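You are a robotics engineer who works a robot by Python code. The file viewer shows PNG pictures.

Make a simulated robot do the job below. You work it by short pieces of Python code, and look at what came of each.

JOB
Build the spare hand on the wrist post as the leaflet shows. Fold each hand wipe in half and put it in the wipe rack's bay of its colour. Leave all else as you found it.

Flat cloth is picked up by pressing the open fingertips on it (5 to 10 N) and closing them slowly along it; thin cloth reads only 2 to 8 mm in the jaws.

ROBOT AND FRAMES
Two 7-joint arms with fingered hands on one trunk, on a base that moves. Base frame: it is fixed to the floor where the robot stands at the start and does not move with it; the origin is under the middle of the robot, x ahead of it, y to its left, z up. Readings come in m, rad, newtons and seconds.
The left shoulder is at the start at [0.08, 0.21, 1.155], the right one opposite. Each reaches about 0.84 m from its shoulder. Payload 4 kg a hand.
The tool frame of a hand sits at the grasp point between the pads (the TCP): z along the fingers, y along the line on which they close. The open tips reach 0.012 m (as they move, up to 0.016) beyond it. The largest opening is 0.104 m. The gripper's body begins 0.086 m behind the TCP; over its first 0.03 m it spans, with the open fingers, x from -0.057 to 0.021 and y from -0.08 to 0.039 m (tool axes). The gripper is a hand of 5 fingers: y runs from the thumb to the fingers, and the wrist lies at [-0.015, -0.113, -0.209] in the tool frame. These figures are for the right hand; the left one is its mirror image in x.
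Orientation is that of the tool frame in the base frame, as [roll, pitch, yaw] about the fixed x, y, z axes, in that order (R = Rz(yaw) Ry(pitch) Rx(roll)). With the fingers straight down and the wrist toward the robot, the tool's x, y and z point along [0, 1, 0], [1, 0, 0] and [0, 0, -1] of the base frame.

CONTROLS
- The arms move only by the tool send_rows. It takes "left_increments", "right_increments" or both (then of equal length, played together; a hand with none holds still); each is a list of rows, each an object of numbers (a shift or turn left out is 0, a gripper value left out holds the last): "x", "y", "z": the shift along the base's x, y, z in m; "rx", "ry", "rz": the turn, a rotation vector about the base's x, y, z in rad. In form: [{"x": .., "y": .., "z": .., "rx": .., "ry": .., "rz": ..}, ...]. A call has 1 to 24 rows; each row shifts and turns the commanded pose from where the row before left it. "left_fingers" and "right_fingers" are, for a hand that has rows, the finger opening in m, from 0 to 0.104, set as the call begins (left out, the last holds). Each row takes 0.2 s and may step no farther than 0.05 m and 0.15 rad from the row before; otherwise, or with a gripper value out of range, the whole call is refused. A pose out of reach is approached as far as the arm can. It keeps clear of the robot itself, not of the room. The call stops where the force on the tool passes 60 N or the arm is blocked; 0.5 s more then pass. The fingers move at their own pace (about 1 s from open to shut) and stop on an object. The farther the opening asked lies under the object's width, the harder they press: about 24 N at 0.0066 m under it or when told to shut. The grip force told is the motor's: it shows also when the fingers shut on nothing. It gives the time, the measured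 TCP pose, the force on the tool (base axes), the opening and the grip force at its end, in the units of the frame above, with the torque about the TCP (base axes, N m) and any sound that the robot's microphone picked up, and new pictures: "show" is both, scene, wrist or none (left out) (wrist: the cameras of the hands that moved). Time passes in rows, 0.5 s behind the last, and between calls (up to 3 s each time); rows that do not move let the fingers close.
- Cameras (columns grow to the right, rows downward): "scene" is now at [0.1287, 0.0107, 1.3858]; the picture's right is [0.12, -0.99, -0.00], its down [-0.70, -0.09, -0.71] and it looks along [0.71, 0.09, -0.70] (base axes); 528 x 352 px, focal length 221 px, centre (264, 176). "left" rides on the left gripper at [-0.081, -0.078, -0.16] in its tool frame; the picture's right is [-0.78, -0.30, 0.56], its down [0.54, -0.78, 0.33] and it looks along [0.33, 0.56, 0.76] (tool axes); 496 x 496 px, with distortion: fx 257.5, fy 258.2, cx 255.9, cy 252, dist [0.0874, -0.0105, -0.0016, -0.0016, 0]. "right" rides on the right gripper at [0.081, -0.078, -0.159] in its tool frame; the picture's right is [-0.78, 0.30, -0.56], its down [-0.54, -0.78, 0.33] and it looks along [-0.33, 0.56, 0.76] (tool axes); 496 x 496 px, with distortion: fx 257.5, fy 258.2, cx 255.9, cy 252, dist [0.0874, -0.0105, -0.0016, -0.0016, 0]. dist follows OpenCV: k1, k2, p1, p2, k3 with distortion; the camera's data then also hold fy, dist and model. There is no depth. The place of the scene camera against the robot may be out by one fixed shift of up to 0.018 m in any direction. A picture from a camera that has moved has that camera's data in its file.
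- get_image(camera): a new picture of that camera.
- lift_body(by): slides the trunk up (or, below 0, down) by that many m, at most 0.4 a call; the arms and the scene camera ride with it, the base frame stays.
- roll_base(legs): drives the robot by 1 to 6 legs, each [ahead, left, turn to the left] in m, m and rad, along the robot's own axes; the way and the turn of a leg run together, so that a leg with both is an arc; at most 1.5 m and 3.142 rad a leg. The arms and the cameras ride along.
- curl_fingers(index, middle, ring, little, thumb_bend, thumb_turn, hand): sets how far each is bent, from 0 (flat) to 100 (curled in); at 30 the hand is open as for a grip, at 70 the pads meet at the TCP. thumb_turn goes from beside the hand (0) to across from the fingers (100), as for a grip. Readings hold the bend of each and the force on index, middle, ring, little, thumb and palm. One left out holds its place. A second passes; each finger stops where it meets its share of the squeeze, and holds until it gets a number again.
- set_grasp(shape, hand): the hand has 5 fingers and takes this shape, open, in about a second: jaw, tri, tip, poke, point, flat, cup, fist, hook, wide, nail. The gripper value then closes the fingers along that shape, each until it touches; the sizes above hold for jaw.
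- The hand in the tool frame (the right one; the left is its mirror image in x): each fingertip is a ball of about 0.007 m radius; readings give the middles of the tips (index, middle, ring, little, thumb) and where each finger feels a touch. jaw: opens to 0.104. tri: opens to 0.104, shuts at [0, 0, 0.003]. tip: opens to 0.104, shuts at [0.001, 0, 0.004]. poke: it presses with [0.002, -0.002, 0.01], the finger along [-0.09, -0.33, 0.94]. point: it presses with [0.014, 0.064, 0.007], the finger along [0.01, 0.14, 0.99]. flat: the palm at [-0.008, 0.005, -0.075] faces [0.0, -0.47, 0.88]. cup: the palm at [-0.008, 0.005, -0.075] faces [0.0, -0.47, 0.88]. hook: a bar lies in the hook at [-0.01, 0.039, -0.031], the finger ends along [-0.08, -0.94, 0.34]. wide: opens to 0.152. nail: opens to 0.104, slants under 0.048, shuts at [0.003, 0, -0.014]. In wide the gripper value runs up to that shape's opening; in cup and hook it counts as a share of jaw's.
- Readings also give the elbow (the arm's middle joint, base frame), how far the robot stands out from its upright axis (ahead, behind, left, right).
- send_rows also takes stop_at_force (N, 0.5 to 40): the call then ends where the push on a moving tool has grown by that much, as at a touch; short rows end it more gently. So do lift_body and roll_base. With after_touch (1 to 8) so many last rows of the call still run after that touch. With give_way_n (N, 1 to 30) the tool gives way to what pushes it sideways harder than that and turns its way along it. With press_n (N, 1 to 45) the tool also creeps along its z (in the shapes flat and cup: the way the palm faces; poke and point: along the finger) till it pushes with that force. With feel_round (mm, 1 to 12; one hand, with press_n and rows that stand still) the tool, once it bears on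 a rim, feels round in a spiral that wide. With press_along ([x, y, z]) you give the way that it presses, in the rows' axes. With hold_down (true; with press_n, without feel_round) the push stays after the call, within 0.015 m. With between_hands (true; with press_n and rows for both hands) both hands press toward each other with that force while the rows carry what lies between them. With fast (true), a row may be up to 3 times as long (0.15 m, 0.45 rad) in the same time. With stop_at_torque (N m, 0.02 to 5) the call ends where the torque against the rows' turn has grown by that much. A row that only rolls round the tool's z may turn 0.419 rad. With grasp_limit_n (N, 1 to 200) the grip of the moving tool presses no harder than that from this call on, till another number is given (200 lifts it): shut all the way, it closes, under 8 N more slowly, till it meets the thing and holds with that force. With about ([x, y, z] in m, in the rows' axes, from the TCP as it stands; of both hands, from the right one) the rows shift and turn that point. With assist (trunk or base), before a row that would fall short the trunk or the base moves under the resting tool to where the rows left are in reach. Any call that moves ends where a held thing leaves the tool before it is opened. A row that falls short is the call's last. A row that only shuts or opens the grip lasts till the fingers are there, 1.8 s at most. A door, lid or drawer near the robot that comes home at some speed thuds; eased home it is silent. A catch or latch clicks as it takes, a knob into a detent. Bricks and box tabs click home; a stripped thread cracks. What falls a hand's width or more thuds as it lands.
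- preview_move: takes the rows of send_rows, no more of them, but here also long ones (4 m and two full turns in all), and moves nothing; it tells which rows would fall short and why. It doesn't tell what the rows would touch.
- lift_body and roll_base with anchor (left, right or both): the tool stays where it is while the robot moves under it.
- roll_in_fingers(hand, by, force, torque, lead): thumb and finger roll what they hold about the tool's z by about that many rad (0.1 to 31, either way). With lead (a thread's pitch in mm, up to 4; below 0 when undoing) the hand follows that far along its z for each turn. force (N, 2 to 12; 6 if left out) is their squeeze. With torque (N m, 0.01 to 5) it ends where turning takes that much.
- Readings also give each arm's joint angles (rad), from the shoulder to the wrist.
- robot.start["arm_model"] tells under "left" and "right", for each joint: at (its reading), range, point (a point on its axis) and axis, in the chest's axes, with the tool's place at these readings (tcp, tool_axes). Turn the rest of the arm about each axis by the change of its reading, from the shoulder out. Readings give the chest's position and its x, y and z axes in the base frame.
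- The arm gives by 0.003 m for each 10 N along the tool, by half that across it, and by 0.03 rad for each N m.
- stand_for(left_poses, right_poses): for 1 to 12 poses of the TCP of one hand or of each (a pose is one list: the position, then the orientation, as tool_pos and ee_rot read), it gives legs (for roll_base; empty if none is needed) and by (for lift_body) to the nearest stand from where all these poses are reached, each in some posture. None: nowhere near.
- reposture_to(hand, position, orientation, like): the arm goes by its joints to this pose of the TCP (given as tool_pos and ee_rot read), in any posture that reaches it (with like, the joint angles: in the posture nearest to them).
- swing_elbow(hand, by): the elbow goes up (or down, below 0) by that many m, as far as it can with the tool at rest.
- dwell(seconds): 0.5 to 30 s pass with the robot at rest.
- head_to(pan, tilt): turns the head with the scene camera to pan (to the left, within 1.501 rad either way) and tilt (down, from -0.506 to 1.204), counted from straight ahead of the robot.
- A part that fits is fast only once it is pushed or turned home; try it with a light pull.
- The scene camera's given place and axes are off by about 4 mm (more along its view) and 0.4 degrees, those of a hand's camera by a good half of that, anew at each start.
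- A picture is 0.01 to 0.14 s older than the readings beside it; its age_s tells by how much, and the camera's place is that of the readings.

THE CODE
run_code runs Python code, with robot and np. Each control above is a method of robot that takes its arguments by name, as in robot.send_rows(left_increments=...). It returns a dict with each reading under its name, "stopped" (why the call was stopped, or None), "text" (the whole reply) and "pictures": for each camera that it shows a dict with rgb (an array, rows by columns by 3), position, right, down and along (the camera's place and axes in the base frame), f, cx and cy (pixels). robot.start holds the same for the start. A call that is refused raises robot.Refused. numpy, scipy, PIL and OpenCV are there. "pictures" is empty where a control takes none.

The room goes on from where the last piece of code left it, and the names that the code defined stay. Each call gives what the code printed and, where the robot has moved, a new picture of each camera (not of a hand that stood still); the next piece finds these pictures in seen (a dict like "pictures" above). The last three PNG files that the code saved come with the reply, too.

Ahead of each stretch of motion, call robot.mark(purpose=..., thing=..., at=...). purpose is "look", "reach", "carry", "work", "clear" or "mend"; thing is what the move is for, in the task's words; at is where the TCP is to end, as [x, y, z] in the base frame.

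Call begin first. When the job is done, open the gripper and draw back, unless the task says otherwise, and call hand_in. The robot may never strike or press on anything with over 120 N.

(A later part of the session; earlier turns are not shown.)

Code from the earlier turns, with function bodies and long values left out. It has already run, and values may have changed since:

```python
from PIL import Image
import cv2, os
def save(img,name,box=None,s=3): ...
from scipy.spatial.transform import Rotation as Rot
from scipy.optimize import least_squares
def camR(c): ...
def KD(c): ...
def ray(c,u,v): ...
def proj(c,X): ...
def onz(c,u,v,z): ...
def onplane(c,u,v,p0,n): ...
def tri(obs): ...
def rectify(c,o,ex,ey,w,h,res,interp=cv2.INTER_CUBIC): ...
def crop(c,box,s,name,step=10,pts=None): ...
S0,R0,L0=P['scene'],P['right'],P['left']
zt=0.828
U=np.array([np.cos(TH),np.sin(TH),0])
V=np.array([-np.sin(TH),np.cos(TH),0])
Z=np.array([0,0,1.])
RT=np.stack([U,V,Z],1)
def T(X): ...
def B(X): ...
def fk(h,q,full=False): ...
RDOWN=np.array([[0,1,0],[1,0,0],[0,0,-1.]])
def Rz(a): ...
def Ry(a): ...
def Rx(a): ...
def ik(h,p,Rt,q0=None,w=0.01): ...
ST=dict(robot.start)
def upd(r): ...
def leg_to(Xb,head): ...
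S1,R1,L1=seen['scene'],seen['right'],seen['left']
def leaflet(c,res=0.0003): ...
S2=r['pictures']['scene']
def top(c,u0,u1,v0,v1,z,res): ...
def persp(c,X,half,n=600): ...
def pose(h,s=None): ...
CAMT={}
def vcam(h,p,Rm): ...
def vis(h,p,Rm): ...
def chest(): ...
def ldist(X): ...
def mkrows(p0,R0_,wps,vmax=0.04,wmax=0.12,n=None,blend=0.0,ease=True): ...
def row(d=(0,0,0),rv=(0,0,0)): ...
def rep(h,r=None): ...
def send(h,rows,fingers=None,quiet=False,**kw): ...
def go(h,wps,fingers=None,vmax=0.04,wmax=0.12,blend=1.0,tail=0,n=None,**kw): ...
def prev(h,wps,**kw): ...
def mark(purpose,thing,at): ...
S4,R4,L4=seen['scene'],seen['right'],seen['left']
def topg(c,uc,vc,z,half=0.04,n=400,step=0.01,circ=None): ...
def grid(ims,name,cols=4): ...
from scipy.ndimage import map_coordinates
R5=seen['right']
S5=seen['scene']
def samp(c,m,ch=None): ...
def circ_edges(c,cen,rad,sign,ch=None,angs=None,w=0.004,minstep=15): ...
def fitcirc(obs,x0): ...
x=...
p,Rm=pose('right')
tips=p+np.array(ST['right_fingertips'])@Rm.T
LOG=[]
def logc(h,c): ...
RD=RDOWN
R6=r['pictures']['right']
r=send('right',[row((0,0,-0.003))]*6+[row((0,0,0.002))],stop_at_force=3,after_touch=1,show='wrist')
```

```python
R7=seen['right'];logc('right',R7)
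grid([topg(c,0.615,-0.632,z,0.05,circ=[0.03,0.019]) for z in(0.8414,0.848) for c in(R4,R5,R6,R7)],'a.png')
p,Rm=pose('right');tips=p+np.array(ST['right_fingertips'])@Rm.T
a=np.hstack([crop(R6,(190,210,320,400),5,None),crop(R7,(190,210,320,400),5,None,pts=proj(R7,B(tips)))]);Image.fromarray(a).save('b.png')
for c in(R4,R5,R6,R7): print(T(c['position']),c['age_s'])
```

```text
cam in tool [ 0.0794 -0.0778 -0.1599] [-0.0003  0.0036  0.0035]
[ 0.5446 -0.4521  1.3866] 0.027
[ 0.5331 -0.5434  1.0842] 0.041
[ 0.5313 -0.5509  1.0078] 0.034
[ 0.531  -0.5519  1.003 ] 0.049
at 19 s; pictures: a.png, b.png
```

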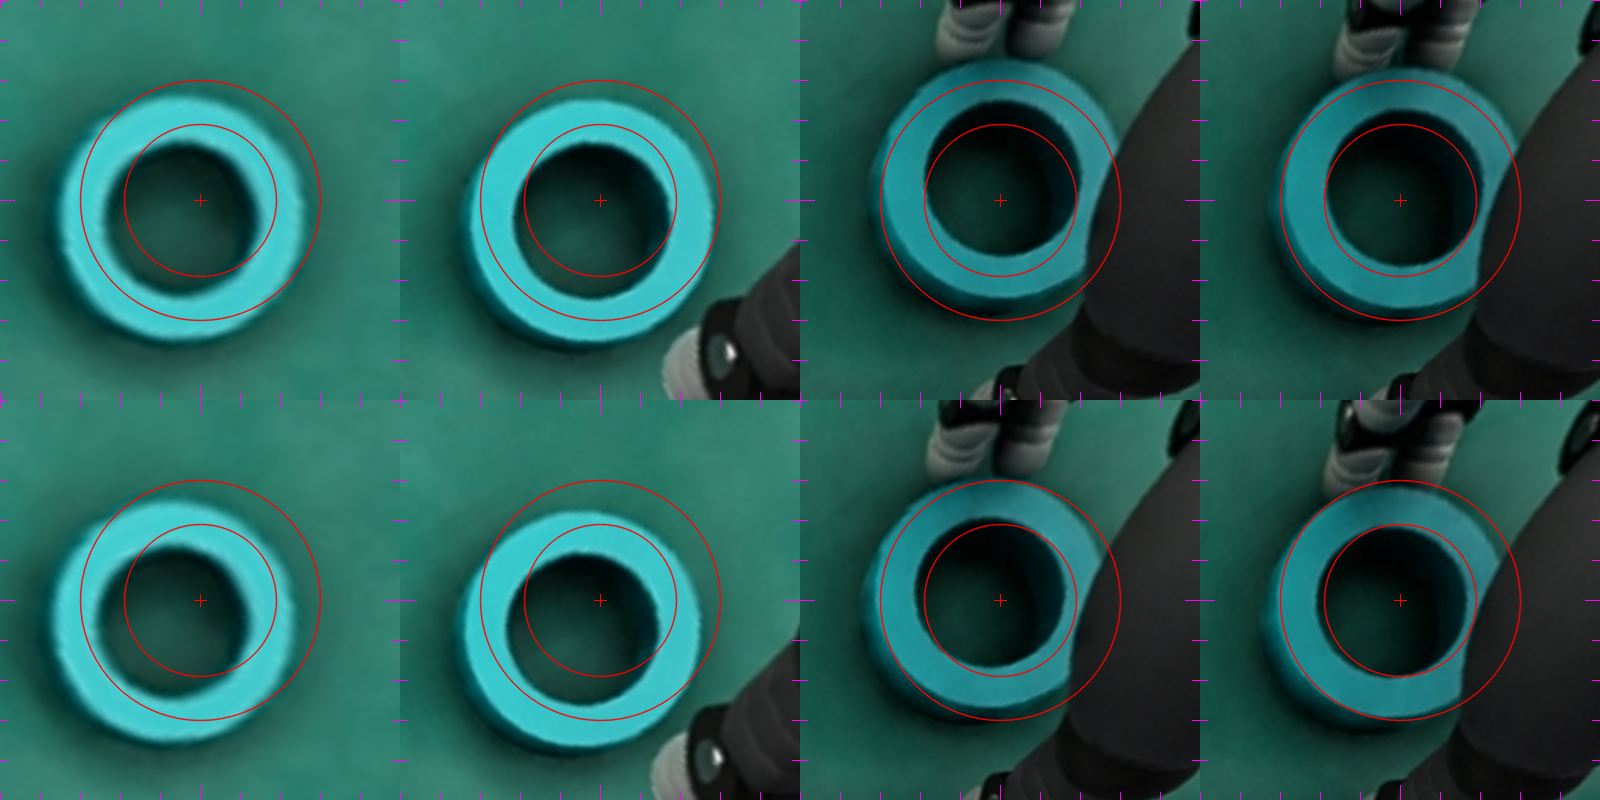

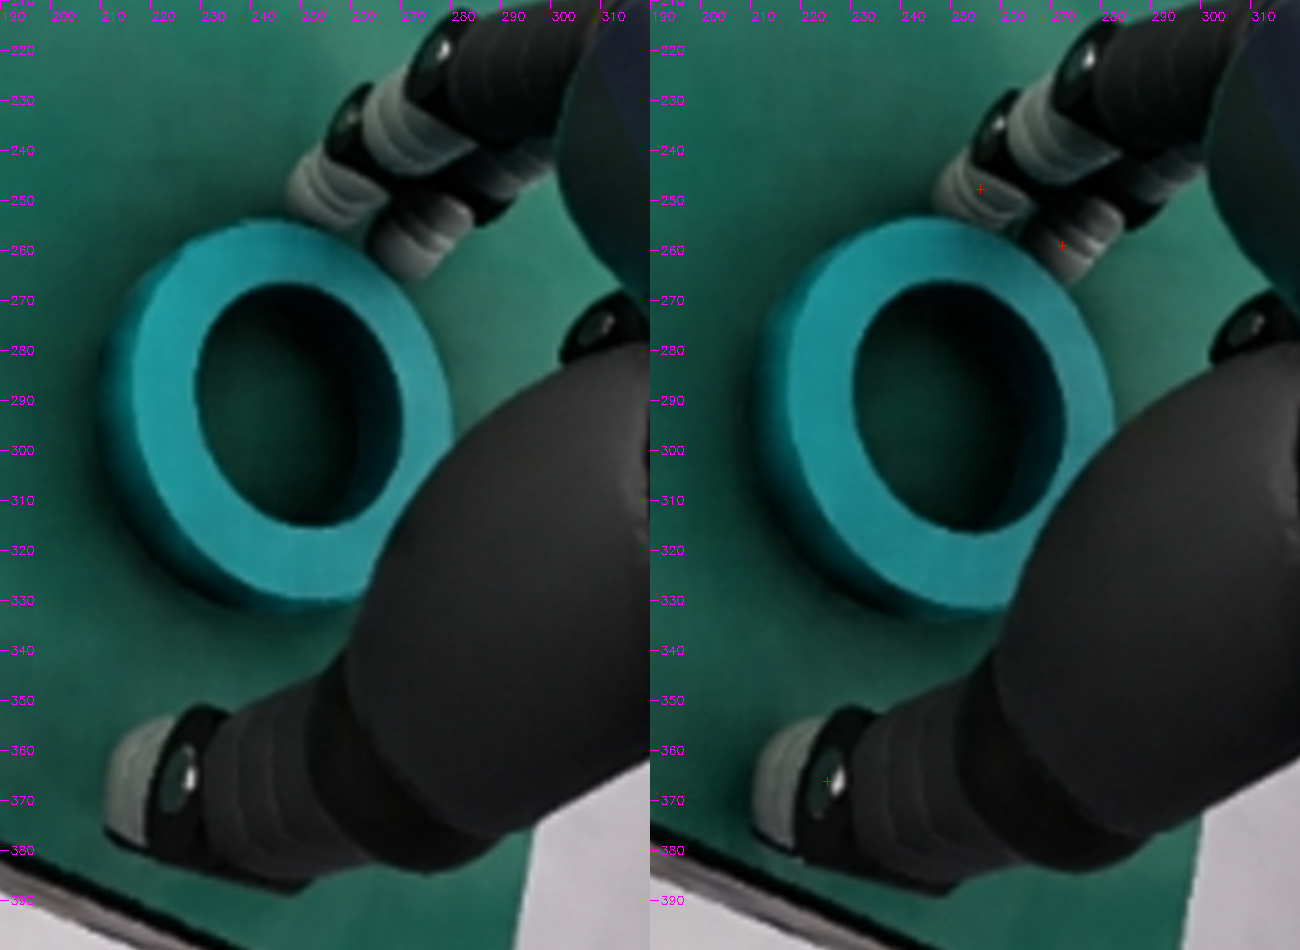

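```python
grid([topg(c,0.73,-0.605,0.832,0.05) for c in(R4,R5,R6,R7)]+[topg(c,0.55,-0.707,0.83,0.05) for c in(R4,R5,R6,R7)],'a.png')
```

```text
at 19 s; pictures: a.png
```

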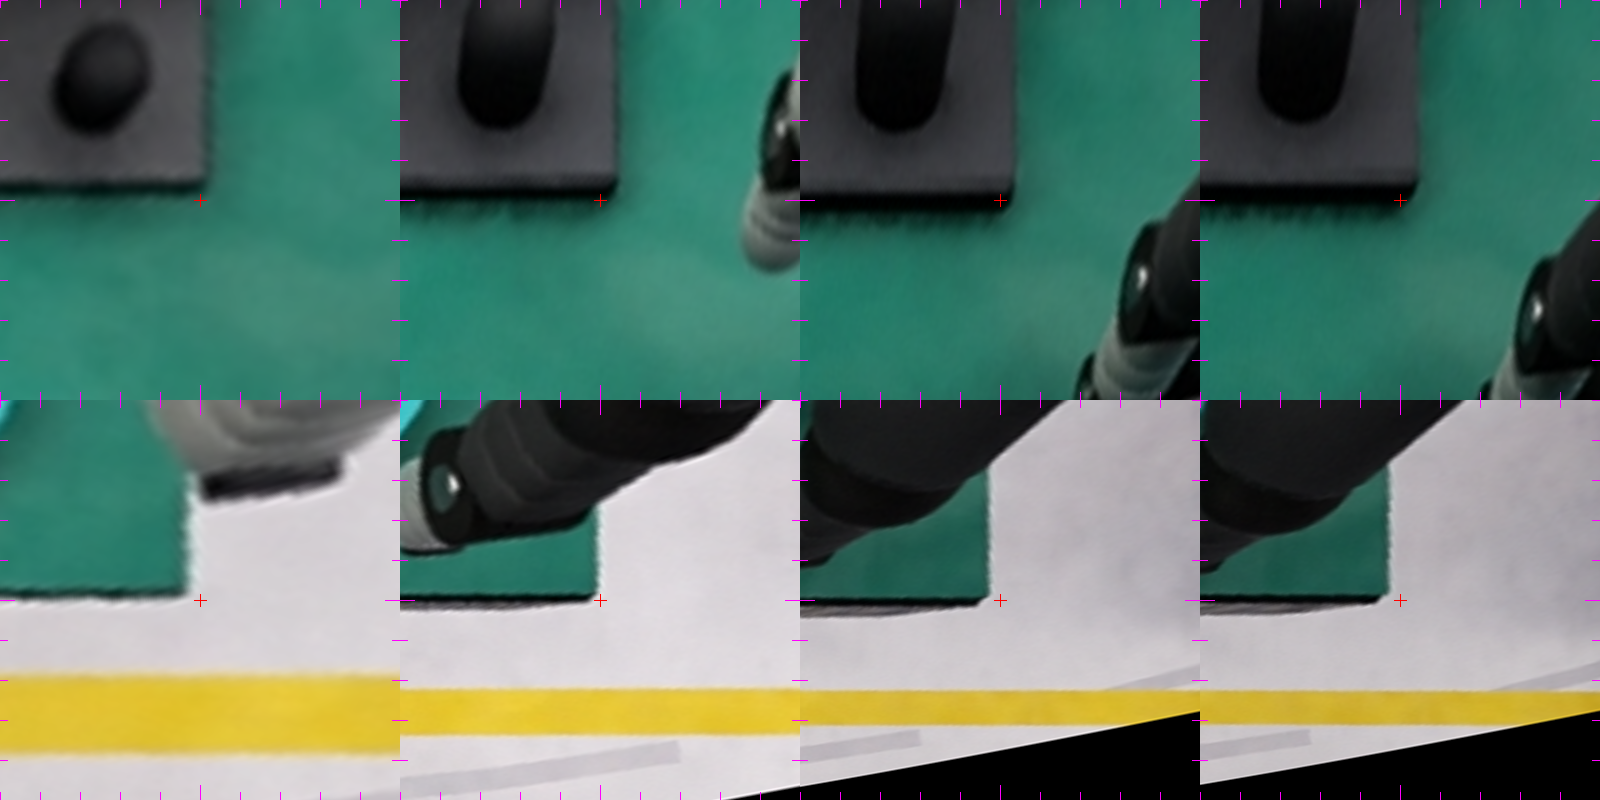

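```python
r=send('right',[row((0.004,0,-0.0005)),row((0.004,0,-0.0005))]+[row()]*4,fingers=0.0,grasp_limit_n=12,show='wrist')
print(ST['right_fingertips']);logc('right',r['pictures']['right'])
```

```text
right p [ 0.6174 -0.6315  0.8426] rot [-0.007  -0.0036 -0.0008] F [-0.2 -0.2  0. ] M [-0.01  0.02  0.03] w 0.0551 g 12.7 ff [4.0, 5.4, 0.0, 0.0, 9.4, 0.1] q [1.401, 0.155, -0.878, 1.393, 0.508, -0.949, -0.681]
  >> right_touch: [[0.0067, 0.0285, 0.0038], [-0.008, 0.0287, 0.0039], -, -, [-0.0003, -0.031, 0.0021]]
  >> right joints allow a turn about the tool's z of: [3.316, -2.443]
[[0.0089, 0.0337, 0.0034], [-0.0087, 0.034, 0.0045], [-0.0248, -0.007, -0.0581], [-0.036, -0.0085, -0.0646], [0.0003, -0.0366, 0.0035]]
cam in tool [ 0.0795 -0.0782 -0.1609] [0.0008 0.0004 0.0011]
at 20 s; pictures: scene, right
```

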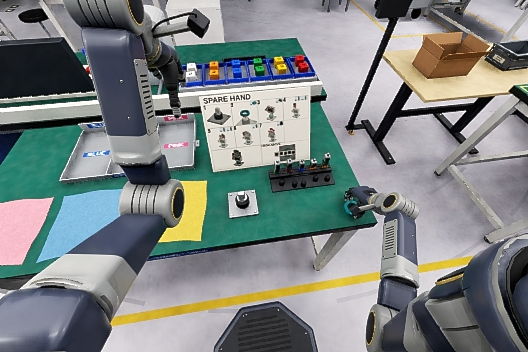

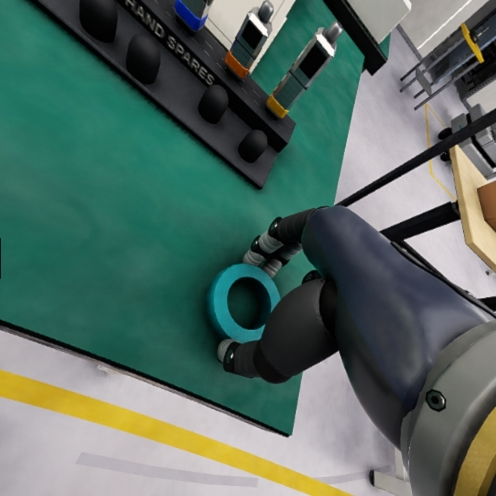

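```python
R8=seen['right']
post=np.array([0.6975,-0.2285])
mark('carry','wrist ring',[post[0],post[1],0.875])
p,_=pose('right')
r=go('right',[(p+[0,0.005,0.05],RD),([0.66,-0.42,0.95],RD),([post[0]-0.005,post[1]-0.02,0.955],RD),([post[0],post[1],0.94],RD)],vmax=0.04,tail=1)
print(ST['right_fingertips'])
```

```text
right p [ 0.6978 -0.2286  0.9389] rot [ 0.007  -0.0046  0.0072] F [-0.   0.4 -0.3] M [0.01 0.01 0.  ] w 0.0538 g 12.0 ff [5.4, 6.7, 0.1, 0.1, 11.9, 0.1] q [0.098, 0.599, -1.056, 1.361, -0.01, -1.276, 0.977]
  >> right_touch: [[0.0075, 0.0287, 0.0037], [-0.009, 0.0292, 0.0042], -, -, [0.0006, -0.0324, 0.0033]]
  >> right joints allow a turn about the tool's z of: [1.745, -2.269]
[[0.0092, 0.0324, 0.0043], [-0.0087, 0.034, 0.0045], [-0.0246, -0.005, -0.0664], [-0.0371, -0.006, -0.0704], [0.0003, -0.0366, 0.0035]]
at 24 s; pictures: scene, right
```

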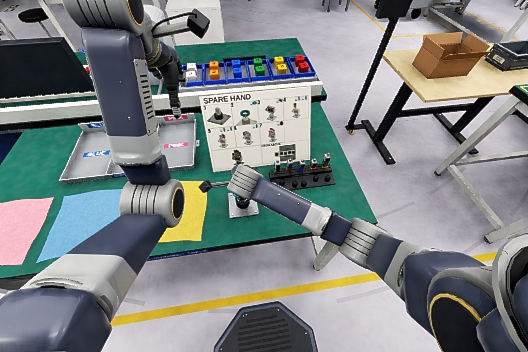

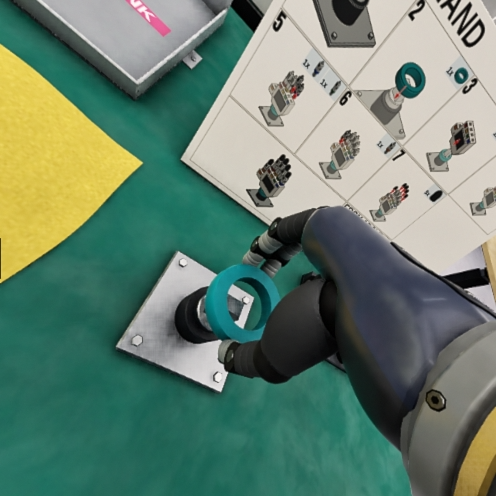

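```python
R9=seen['right'];logc('right',R9)
crop(R9,(110,240,290,400),7,'a.png')
p,Rm=pose('right')
grid([topg(R9,post[0],post[1],0.835,0.07,500),topg(R9,p[0],p[1],p[2]+0.001,0.04,500,circ=[0.03,0.019]),topg(R9,post[0],post[1],0.908,0.04,500)],'b.png',3)
Image.fromarray(leaflet(R9,0.0003)).save('c.png')
```

```text
cam in tool [ 0.0804 -0.0792 -0.1601] [0.0004 0.0006 0.0004]
at 24 s; pictures: a.png, b.png, c.png
```

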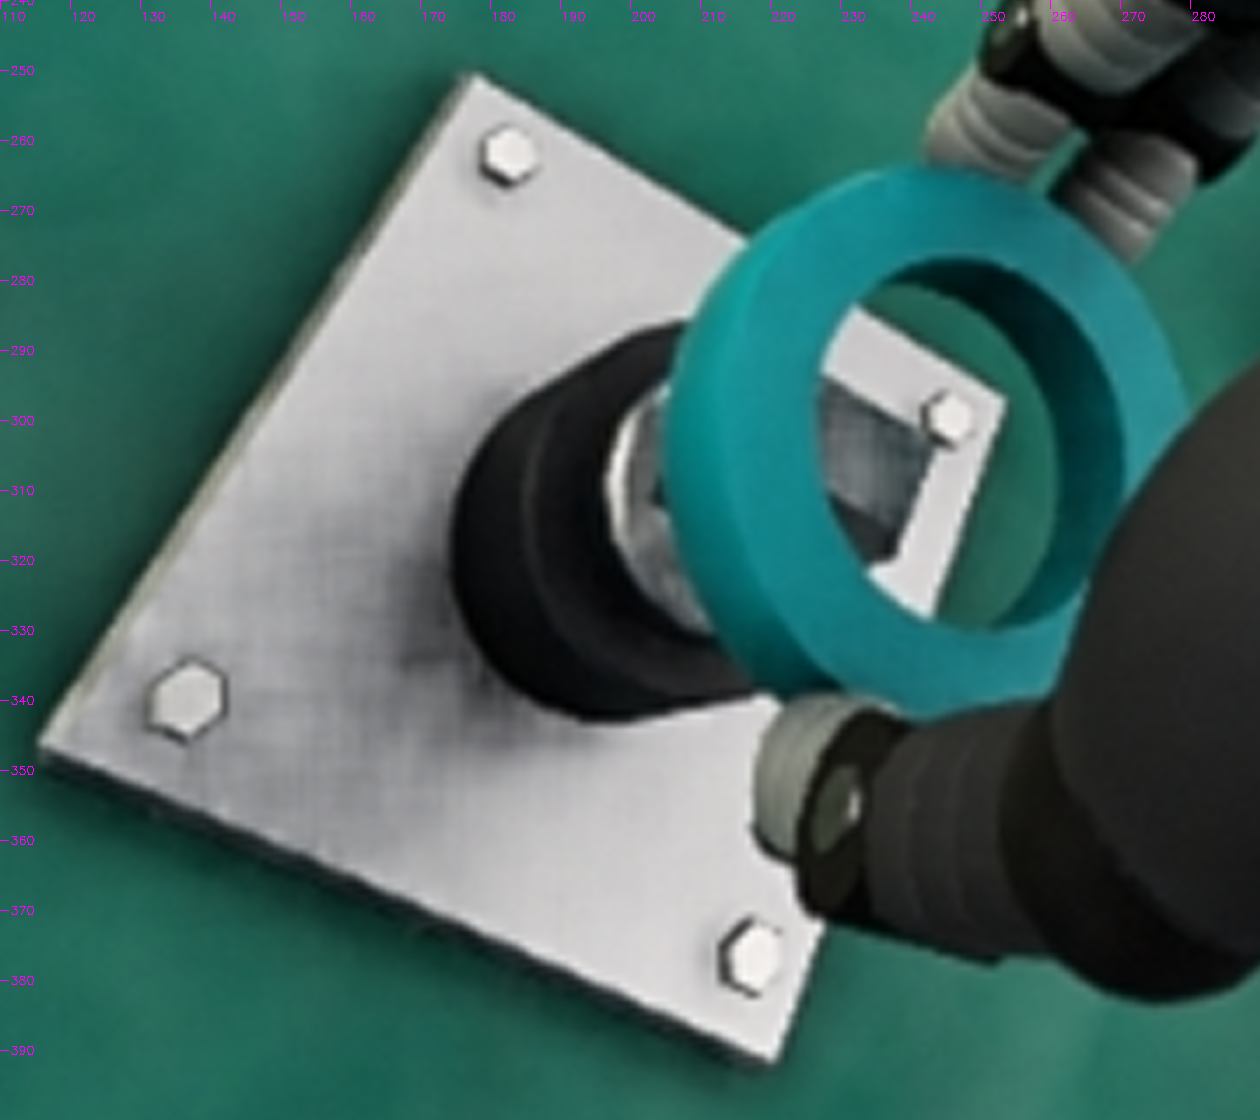

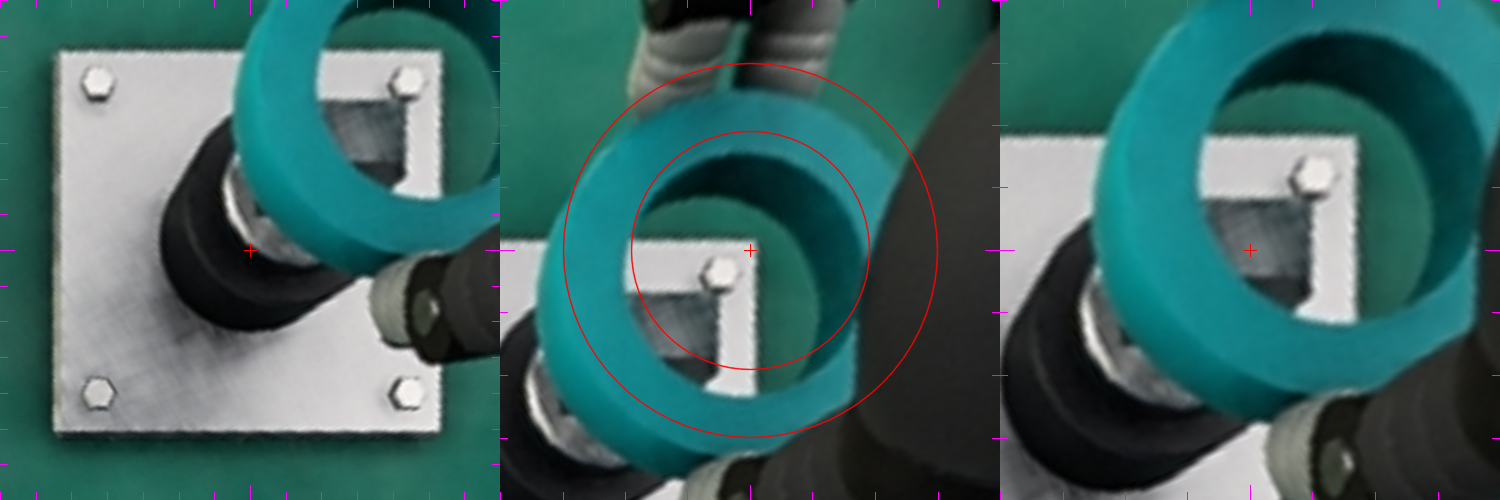

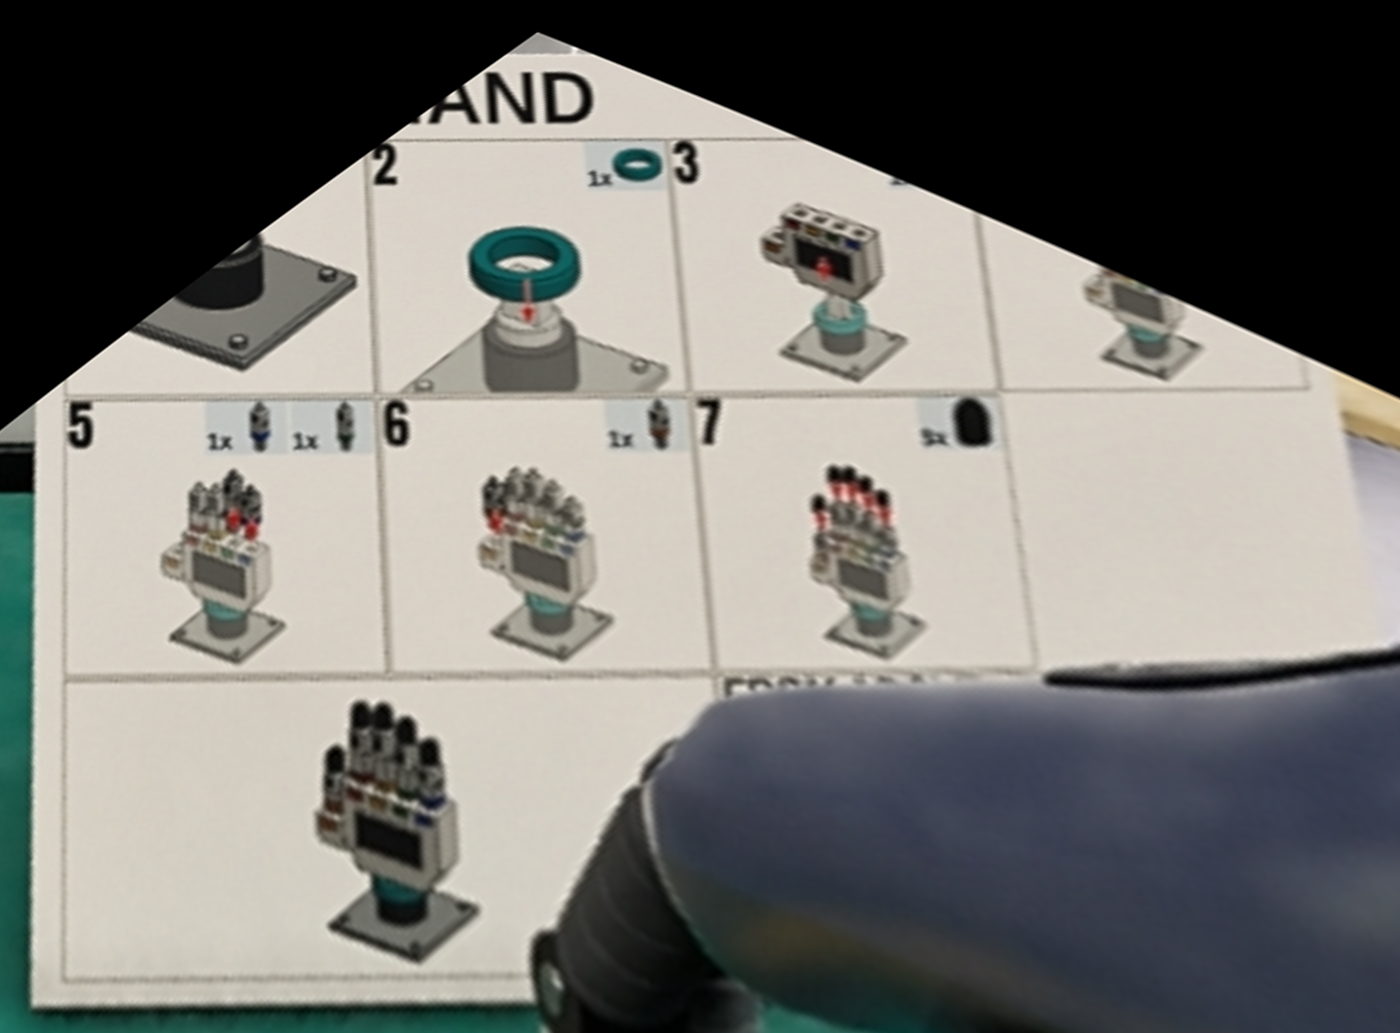

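```python
p,Rm=pose('right')
q=p+[0.0052,-0.0003,0]
r=go('right',[([q[0],q[1],0.928],RD),([q[0],q[1],0.898],RD)],vmax=0.012,blend=0,tail=1,show='wrist')
R10=r['pictures']['right'];logc('right',R10)
crop(R10,(180,240,300,370),8,'a.png')
p,Rm=pose('right')
grid([topg(R10,post[0],post[1],0.8385,0.07,500),topg(R10,post[0],post[1],p[2]+0.0015,0.04,500,circ=[0.03,0.019]),topg(R10,post[0],post[1],0.908,0.04,500)],'b.png',3)
```

```text
right p [ 0.7021 -0.2293  0.8983] rot [-0.003   0.0006 -0.0028] F [ 0.5 -0.1 -0.3] M [-0.   -0.01  0.  ] w 0.0538 g 12.2 ff [5.4, 6.7, 0.1, 0.0, 11.8, 0.0] q [0.068, 0.578, -1.054, 1.234, -0.045, -1.169, 1.016]
  >> right_touch: [[0.0063, 0.0287, 0.004], [-0.0083, 0.0293, 0.0041], -, -, [0.0001, -0.0321, 0.0032]]
  >> right joints allow a turn about the tool's z of: [1.396, -2.094]
cam in tool [ 0.0815 -0.078  -0.1589] [ 0.0019 -0.      0.0016]
at 26 s; pictures: scene, right, a.png, b.png
```

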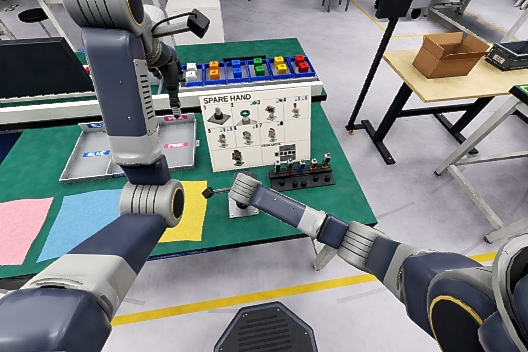

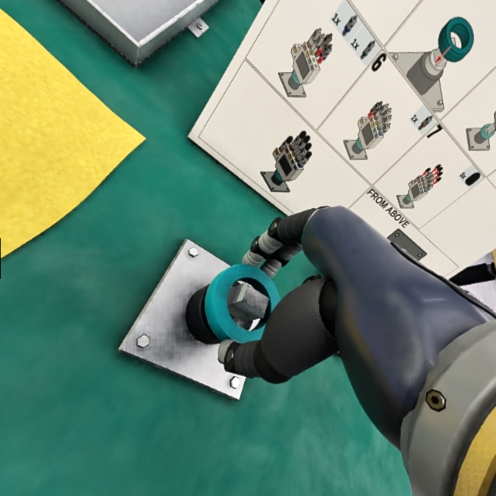

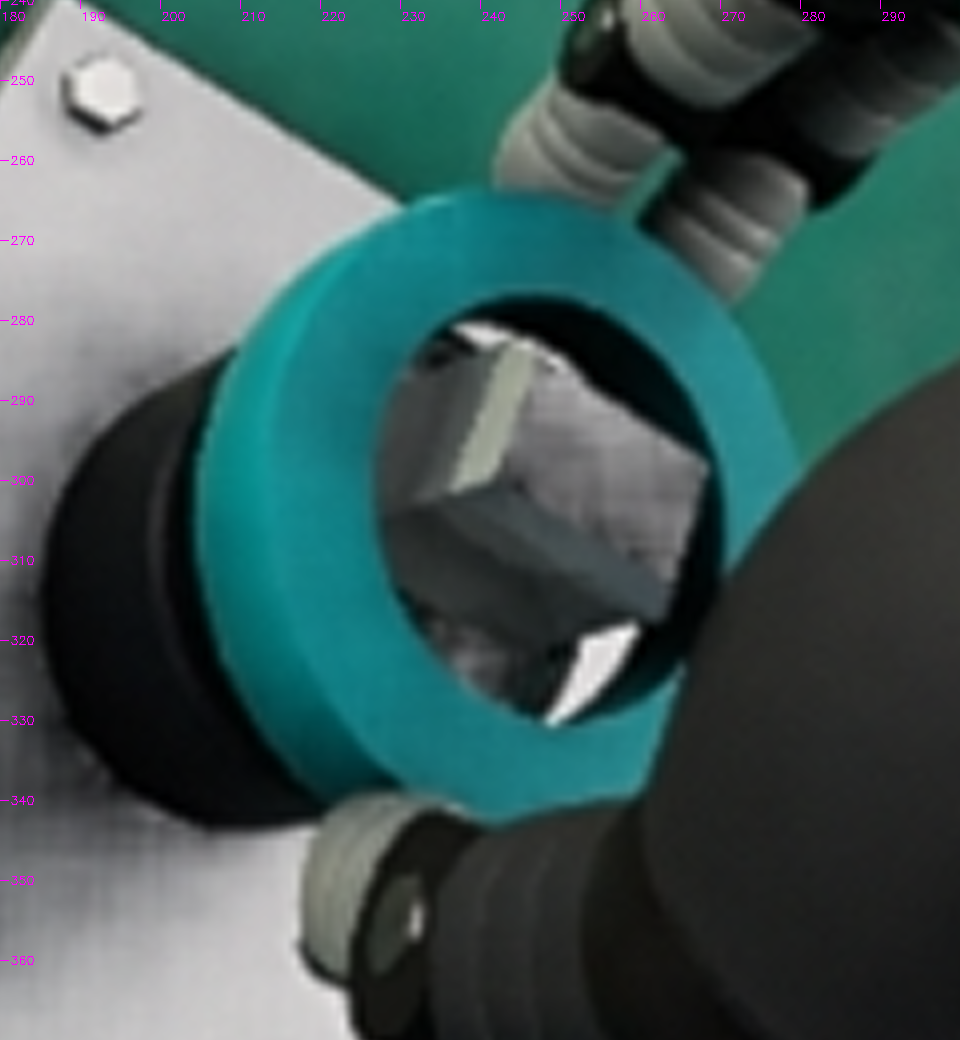

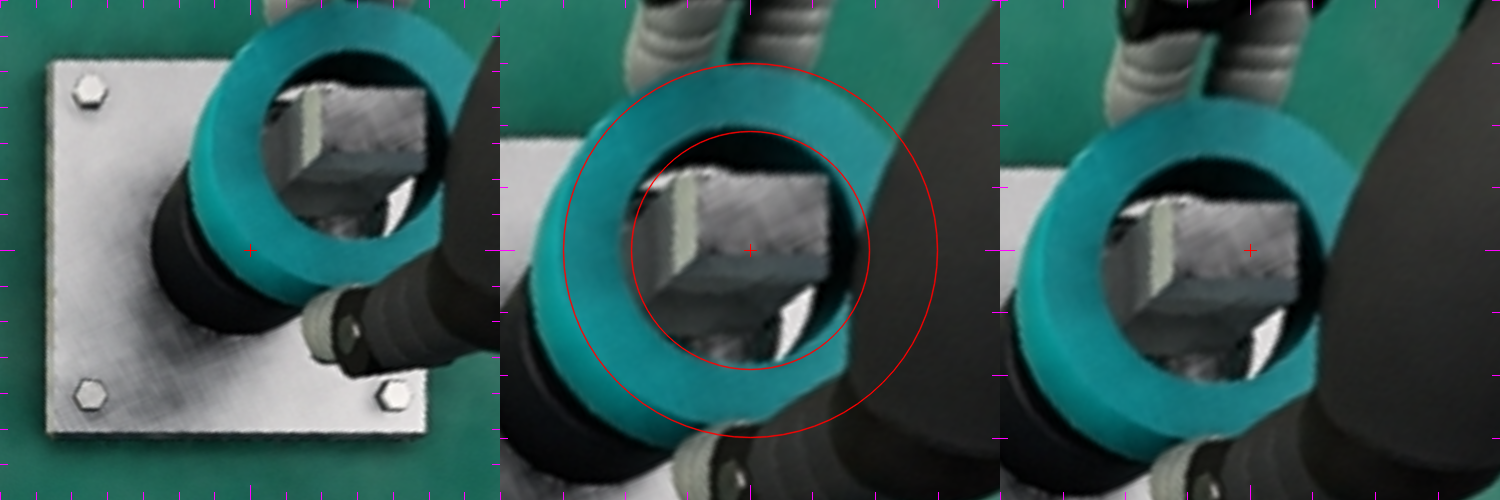

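```python
r=send('right',[row((0.0006,0.0005,-0.003))]+[row((0,0,-0.004))]*7,stop_at_force=4,show='wrist')
R11=r['pictures']['right'];logc('right',R11)
crop(R11,(180,240,300,370),8,'a.png')
```

```text
right p [ 0.703  -0.2296  0.8939] rot [-0.003   0.0006 -0.0008] F [-0.8 -0.3 -0.3] M [ 0.02  0.04 -0.05] w 0.0539 g 12.2 ff [5.7, 6.7, 0.0, 0.0, 12.4, 0.0] q [0.056, 0.578, -1.047, 1.215, -0.047, -1.154, 1.019]
  STOPPED: stopped in row 4 (right hand): the force on the tool changed by as much as was asked; the commanded pose now lies on the row's line, as far along as the tool got
  >> right_touch: [[0.0071, 0.0285, 0.0036], [-0.0083, 0.0287, 0.0033], -, -, [0.0004, -0.0313, 0.0026]]
  >> right joints allow a turn about the tool's z of: [1.396, -2.094]
  >> stopped in row 4 (right hand): the force on the tool changed by as much as was asked; the commanded pose now lies on the row's line, as far along as the tool got
cam in tool [ 0.0814 -0.0767 -0.1597] [0.0013 0.002  0.0031]
at 27 s; pictures: scene, right, a.png
```

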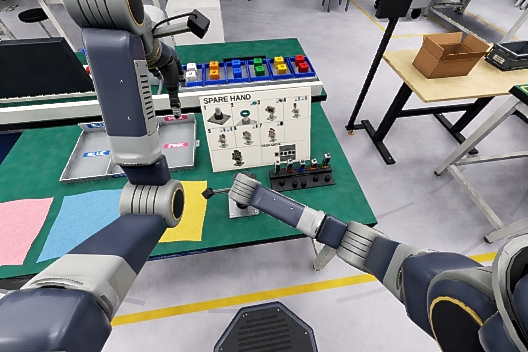

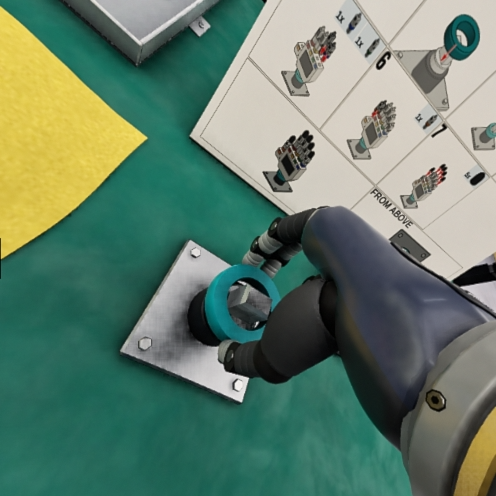

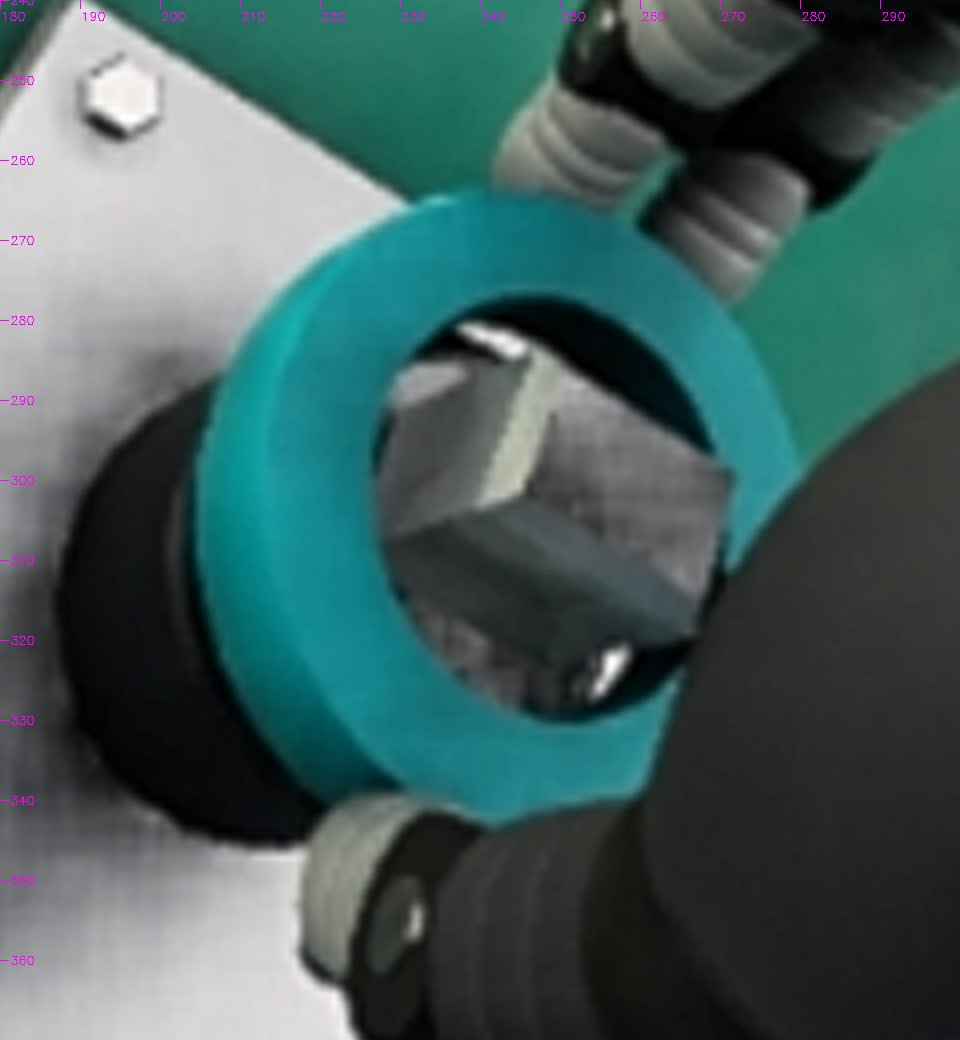

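```python
p,Rm=pose('right')
grid([topg(R11,post[0],post[1],0.8385,0.07,500),topg(R11,post[0],post[1],p[2]+0.0015,0.04,500,circ=[0.03,0.019]),topg(R11,post[0],post[1],0.908,0.04,500)],'b.png',3)
# post profile from the start pictures
def sideg(c,X,half=0.05,n=500,ax='v',step=0.01):
    e=-V if ax=='v' else -U
    res=2*half/n
    im=rectify(c,B(X)-e*half+Z*half,e,-Z,2*half*1.00001,2*half*1.00001,res)[:n,:n].copy()
    for k in np.arange(-np.floor(half/step),np.floor(half/step)+1):
        x=int(round((half+k*step)/res));L=14 if k==0 else 7
        for a,b in(((x,0),(x,L)),((x,n-1),(x,n-1-L)),((0,x),(L,x)),((n-1,x),(n-1-L,x))): cv2.line(im,a,b,(255,0,255),1)
    cv2.drawMarker(im,(n//2,n//2),(255,0,0),cv2.MARKER_CROSS,12,1)
    return im
grid([sideg(R0,[0.7015,-0.228,0.87],0.05,700),sideg(R0,[0.7015-0.008,-0.228,0.87],0.05,700)],'a.png',2)
```

```text
at 27 s; pictures: b.png, a.png
```

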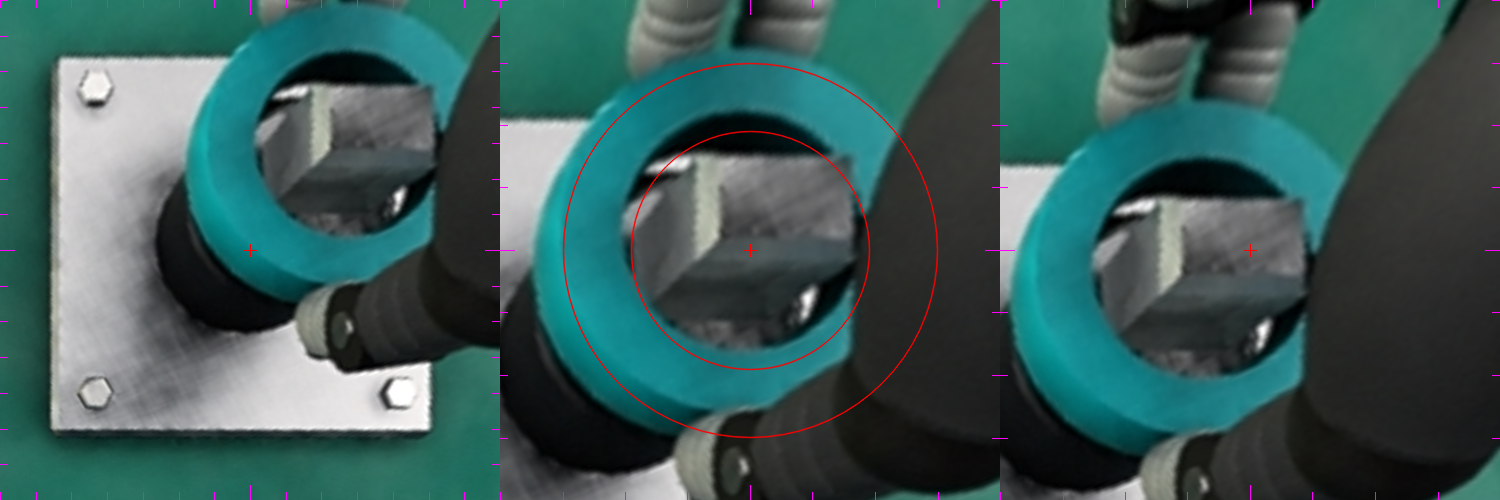

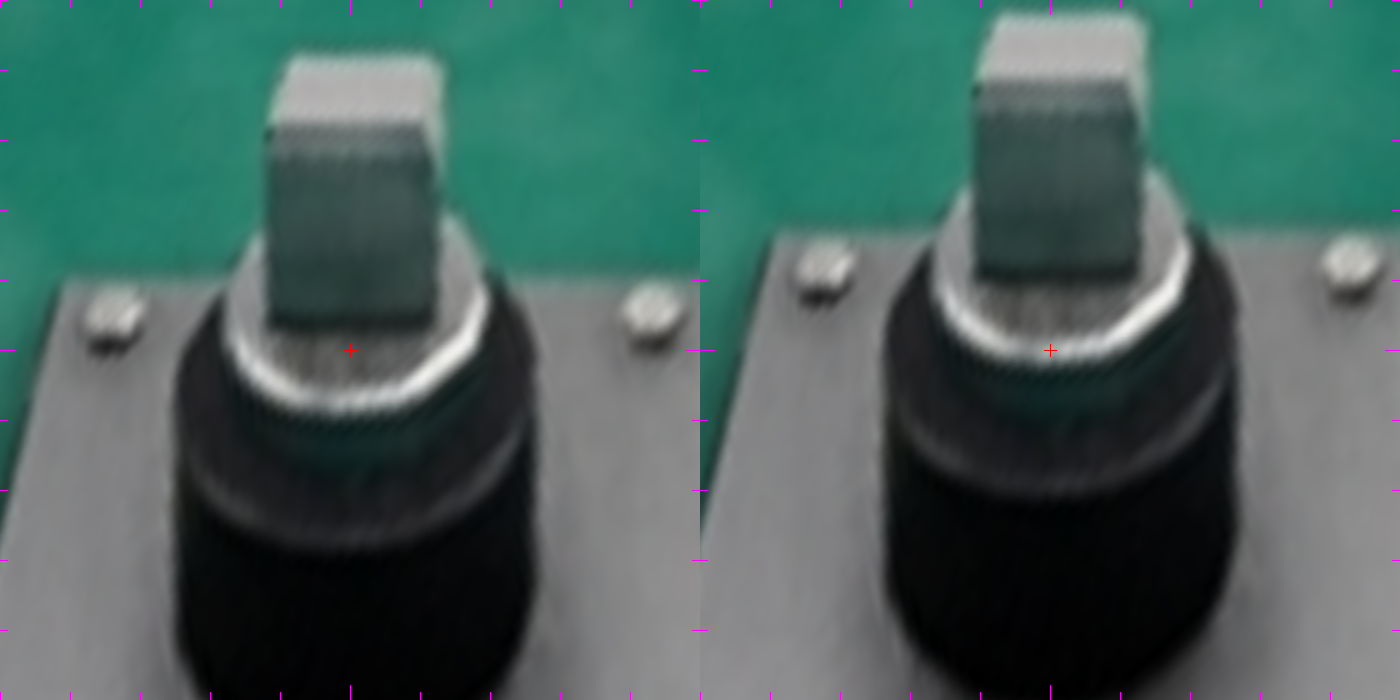

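```python
mark('work','wrist ring',[0.7025,-0.23,0.88])
r=send('right',[row()]*6,press_n=10,feel_round=2,show='wrist')
R12=r['pictures']['right'];logc('right',R12)
crop(R12,(180,240,300,370),8,'a.png')
```

```text
right p [ 0.7038 -0.2282  0.8822] rot [ 0.001  -0.0006 -0.0018] F [-1.2  1.5  3.4] M [-0.01  0.02  0.01] w 0.0542 g 12.0 ff [5.5, 6.4, 0.0, 0.0, 12.9, 0.0] q [0.047, 0.565, -1.04, 1.178, -0.063, -1.114, 1.031]
  STOPPED: stopped in row 6 (right hand): it sank and bears again, or is held from two sides; the commanded pose is now the measured one
  >> right_touch: [[0.0074, 0.0281, 0.0045], [-0.0079, 0.0279, 0.0024], -, -, [0.0005, -0.033, 0.0038]]
  >> right joints allow a turn about the tool's z of: [1.396, -2.094]
  >> the right tool went since the first touch: [-0.0004, 0.0, -0.0116]
  >> stopped in row 6 (right hand): it sank and bears again, or is held from two sides; the commanded pose is now the measured one
cam in tool [ 0.0811 -0.0782 -0.1602] [0.0018 0.001  0.0025]
at 30 s; pictures: scene, right, a.png
```

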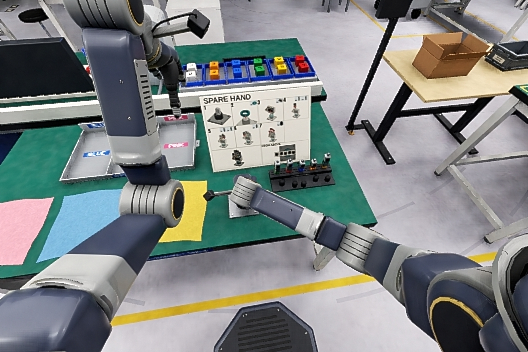

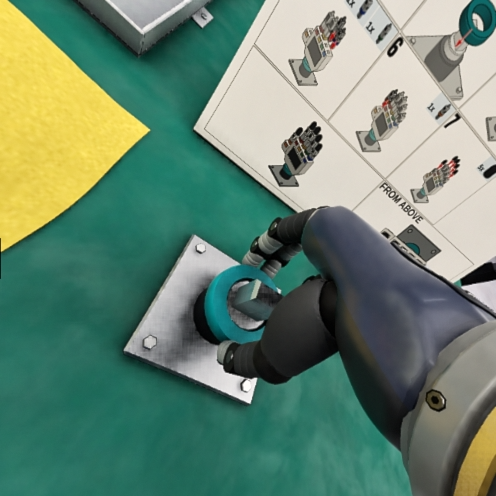

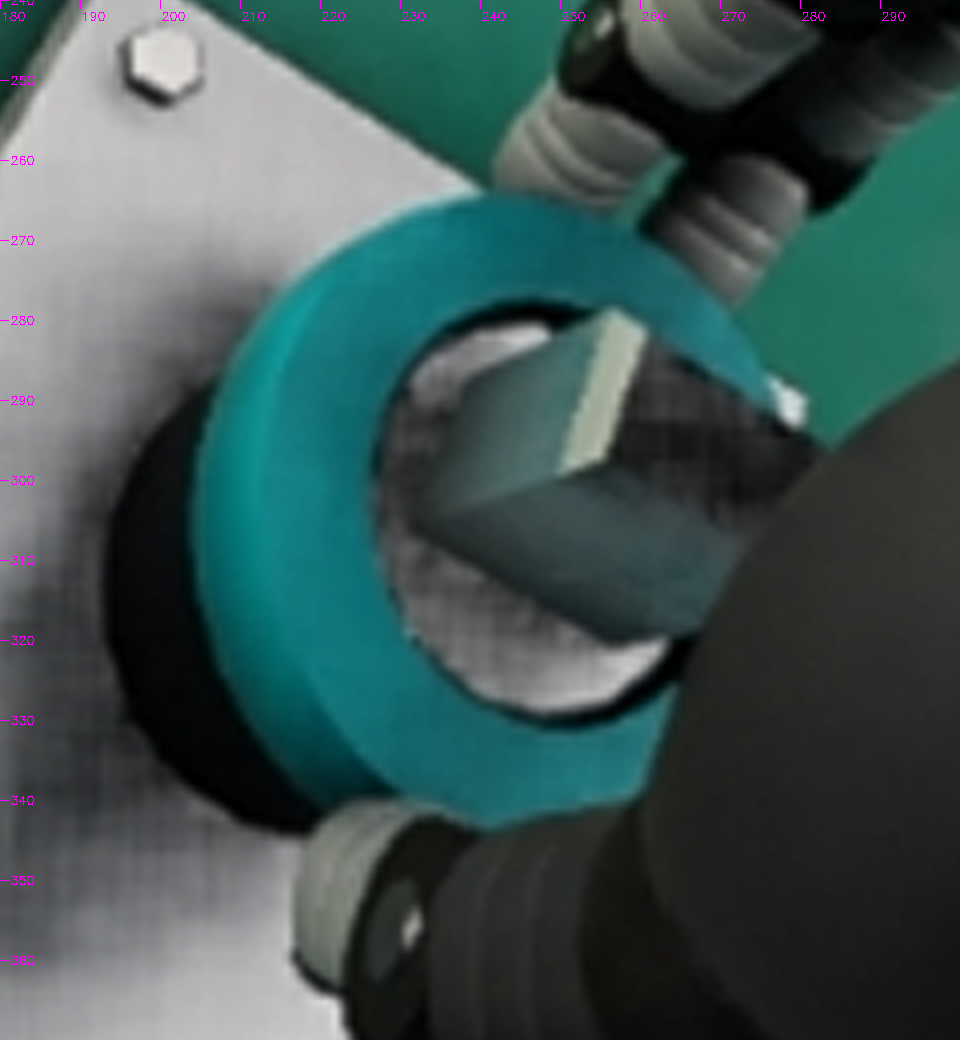

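```python
mark('clear','wrist ring',[0.69,-0.46,1.06])
r=send('right',[row()]*2,fingers=0.08,quiet=True)
p,_=pose('right')
r=go('right',[(p+[0,0,0.07],RD),([0.69,-0.46,1.06],RD)],vmax=0.04)
```

```text
right p [ 0.6906 -0.4583  1.0597] rot [ 0.003   0.0016 -0.0018] F [-0.1 -0.3 -0.1] M [-0.05 -0.01 -0.01] w 0.0798 g 0.1 ff [0.1, 0.0, 0.0, 0.0, 0.1, 0.0] q [0.742, 0.555, -0.887, 1.827, 0.295, -1.524, 0.3]
  >> right joints allow a turn about the tool's z of: [1.047, -3.316]
at 35 s; pictures: scene, right
```

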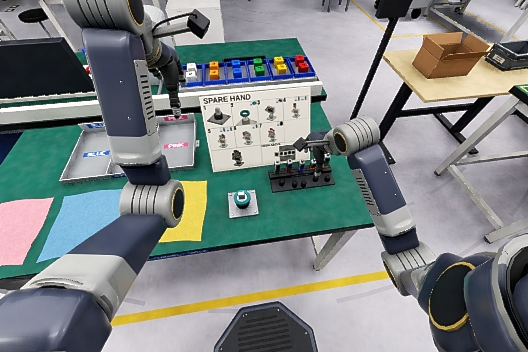

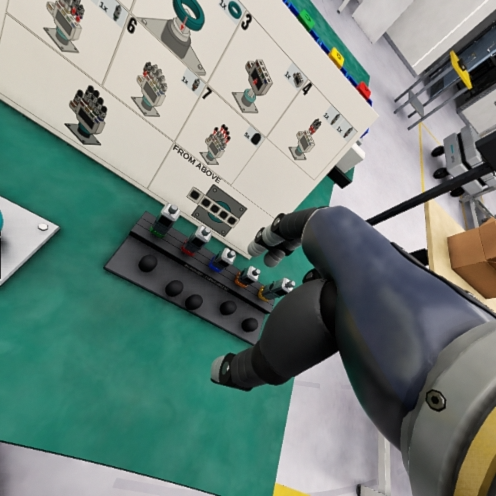

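```python
S6,R13=seen['scene'],seen['right']
def fmap(c,z):
    im=top(c,-0.2,2.2,-2.4,0.0,z,0.004).copy()
    for u in np.arange(0,2.2,0.2):
        y=int((2.2-u)/0.004);cv2.line(im,(0,y),(600,y),(255,0,255),1);cv2.putText(im,'%.1f'%u,(2,y-2),0,0.4,(255,0,0),1)
    for v in np.arange(-2.4,0,0.2):
        x=int((0-v)/0.004);cv2.line(im,(x,0),(x,600),(255,0,255),1);cv2.putText(im,'%.1f'%v,(x+2,12),0,0.4,(255,0,0),1)
    return im
grid([fmap(S5,0),fmap(S5,0.75),fmap(S2,0),fmap(S2,0.75)],'a.png',2)
print(T(tri([(S5,384.5,61),(S1,469,93),(S0,435,79)])[0]),T(tri([(S5,443,102),(S0,487,113)])[0]))
print(T(tri([(S5,326,99),(S1,399,125.5),(R13,343,188)])[0]))
```

```text
[ 1.6863 -1.2881  0.7969] [ 1.3597 -1.5562  0.6725]
[ 1.2997 -0.7621  0.8129]
at 35 s; pictures: a.png
```

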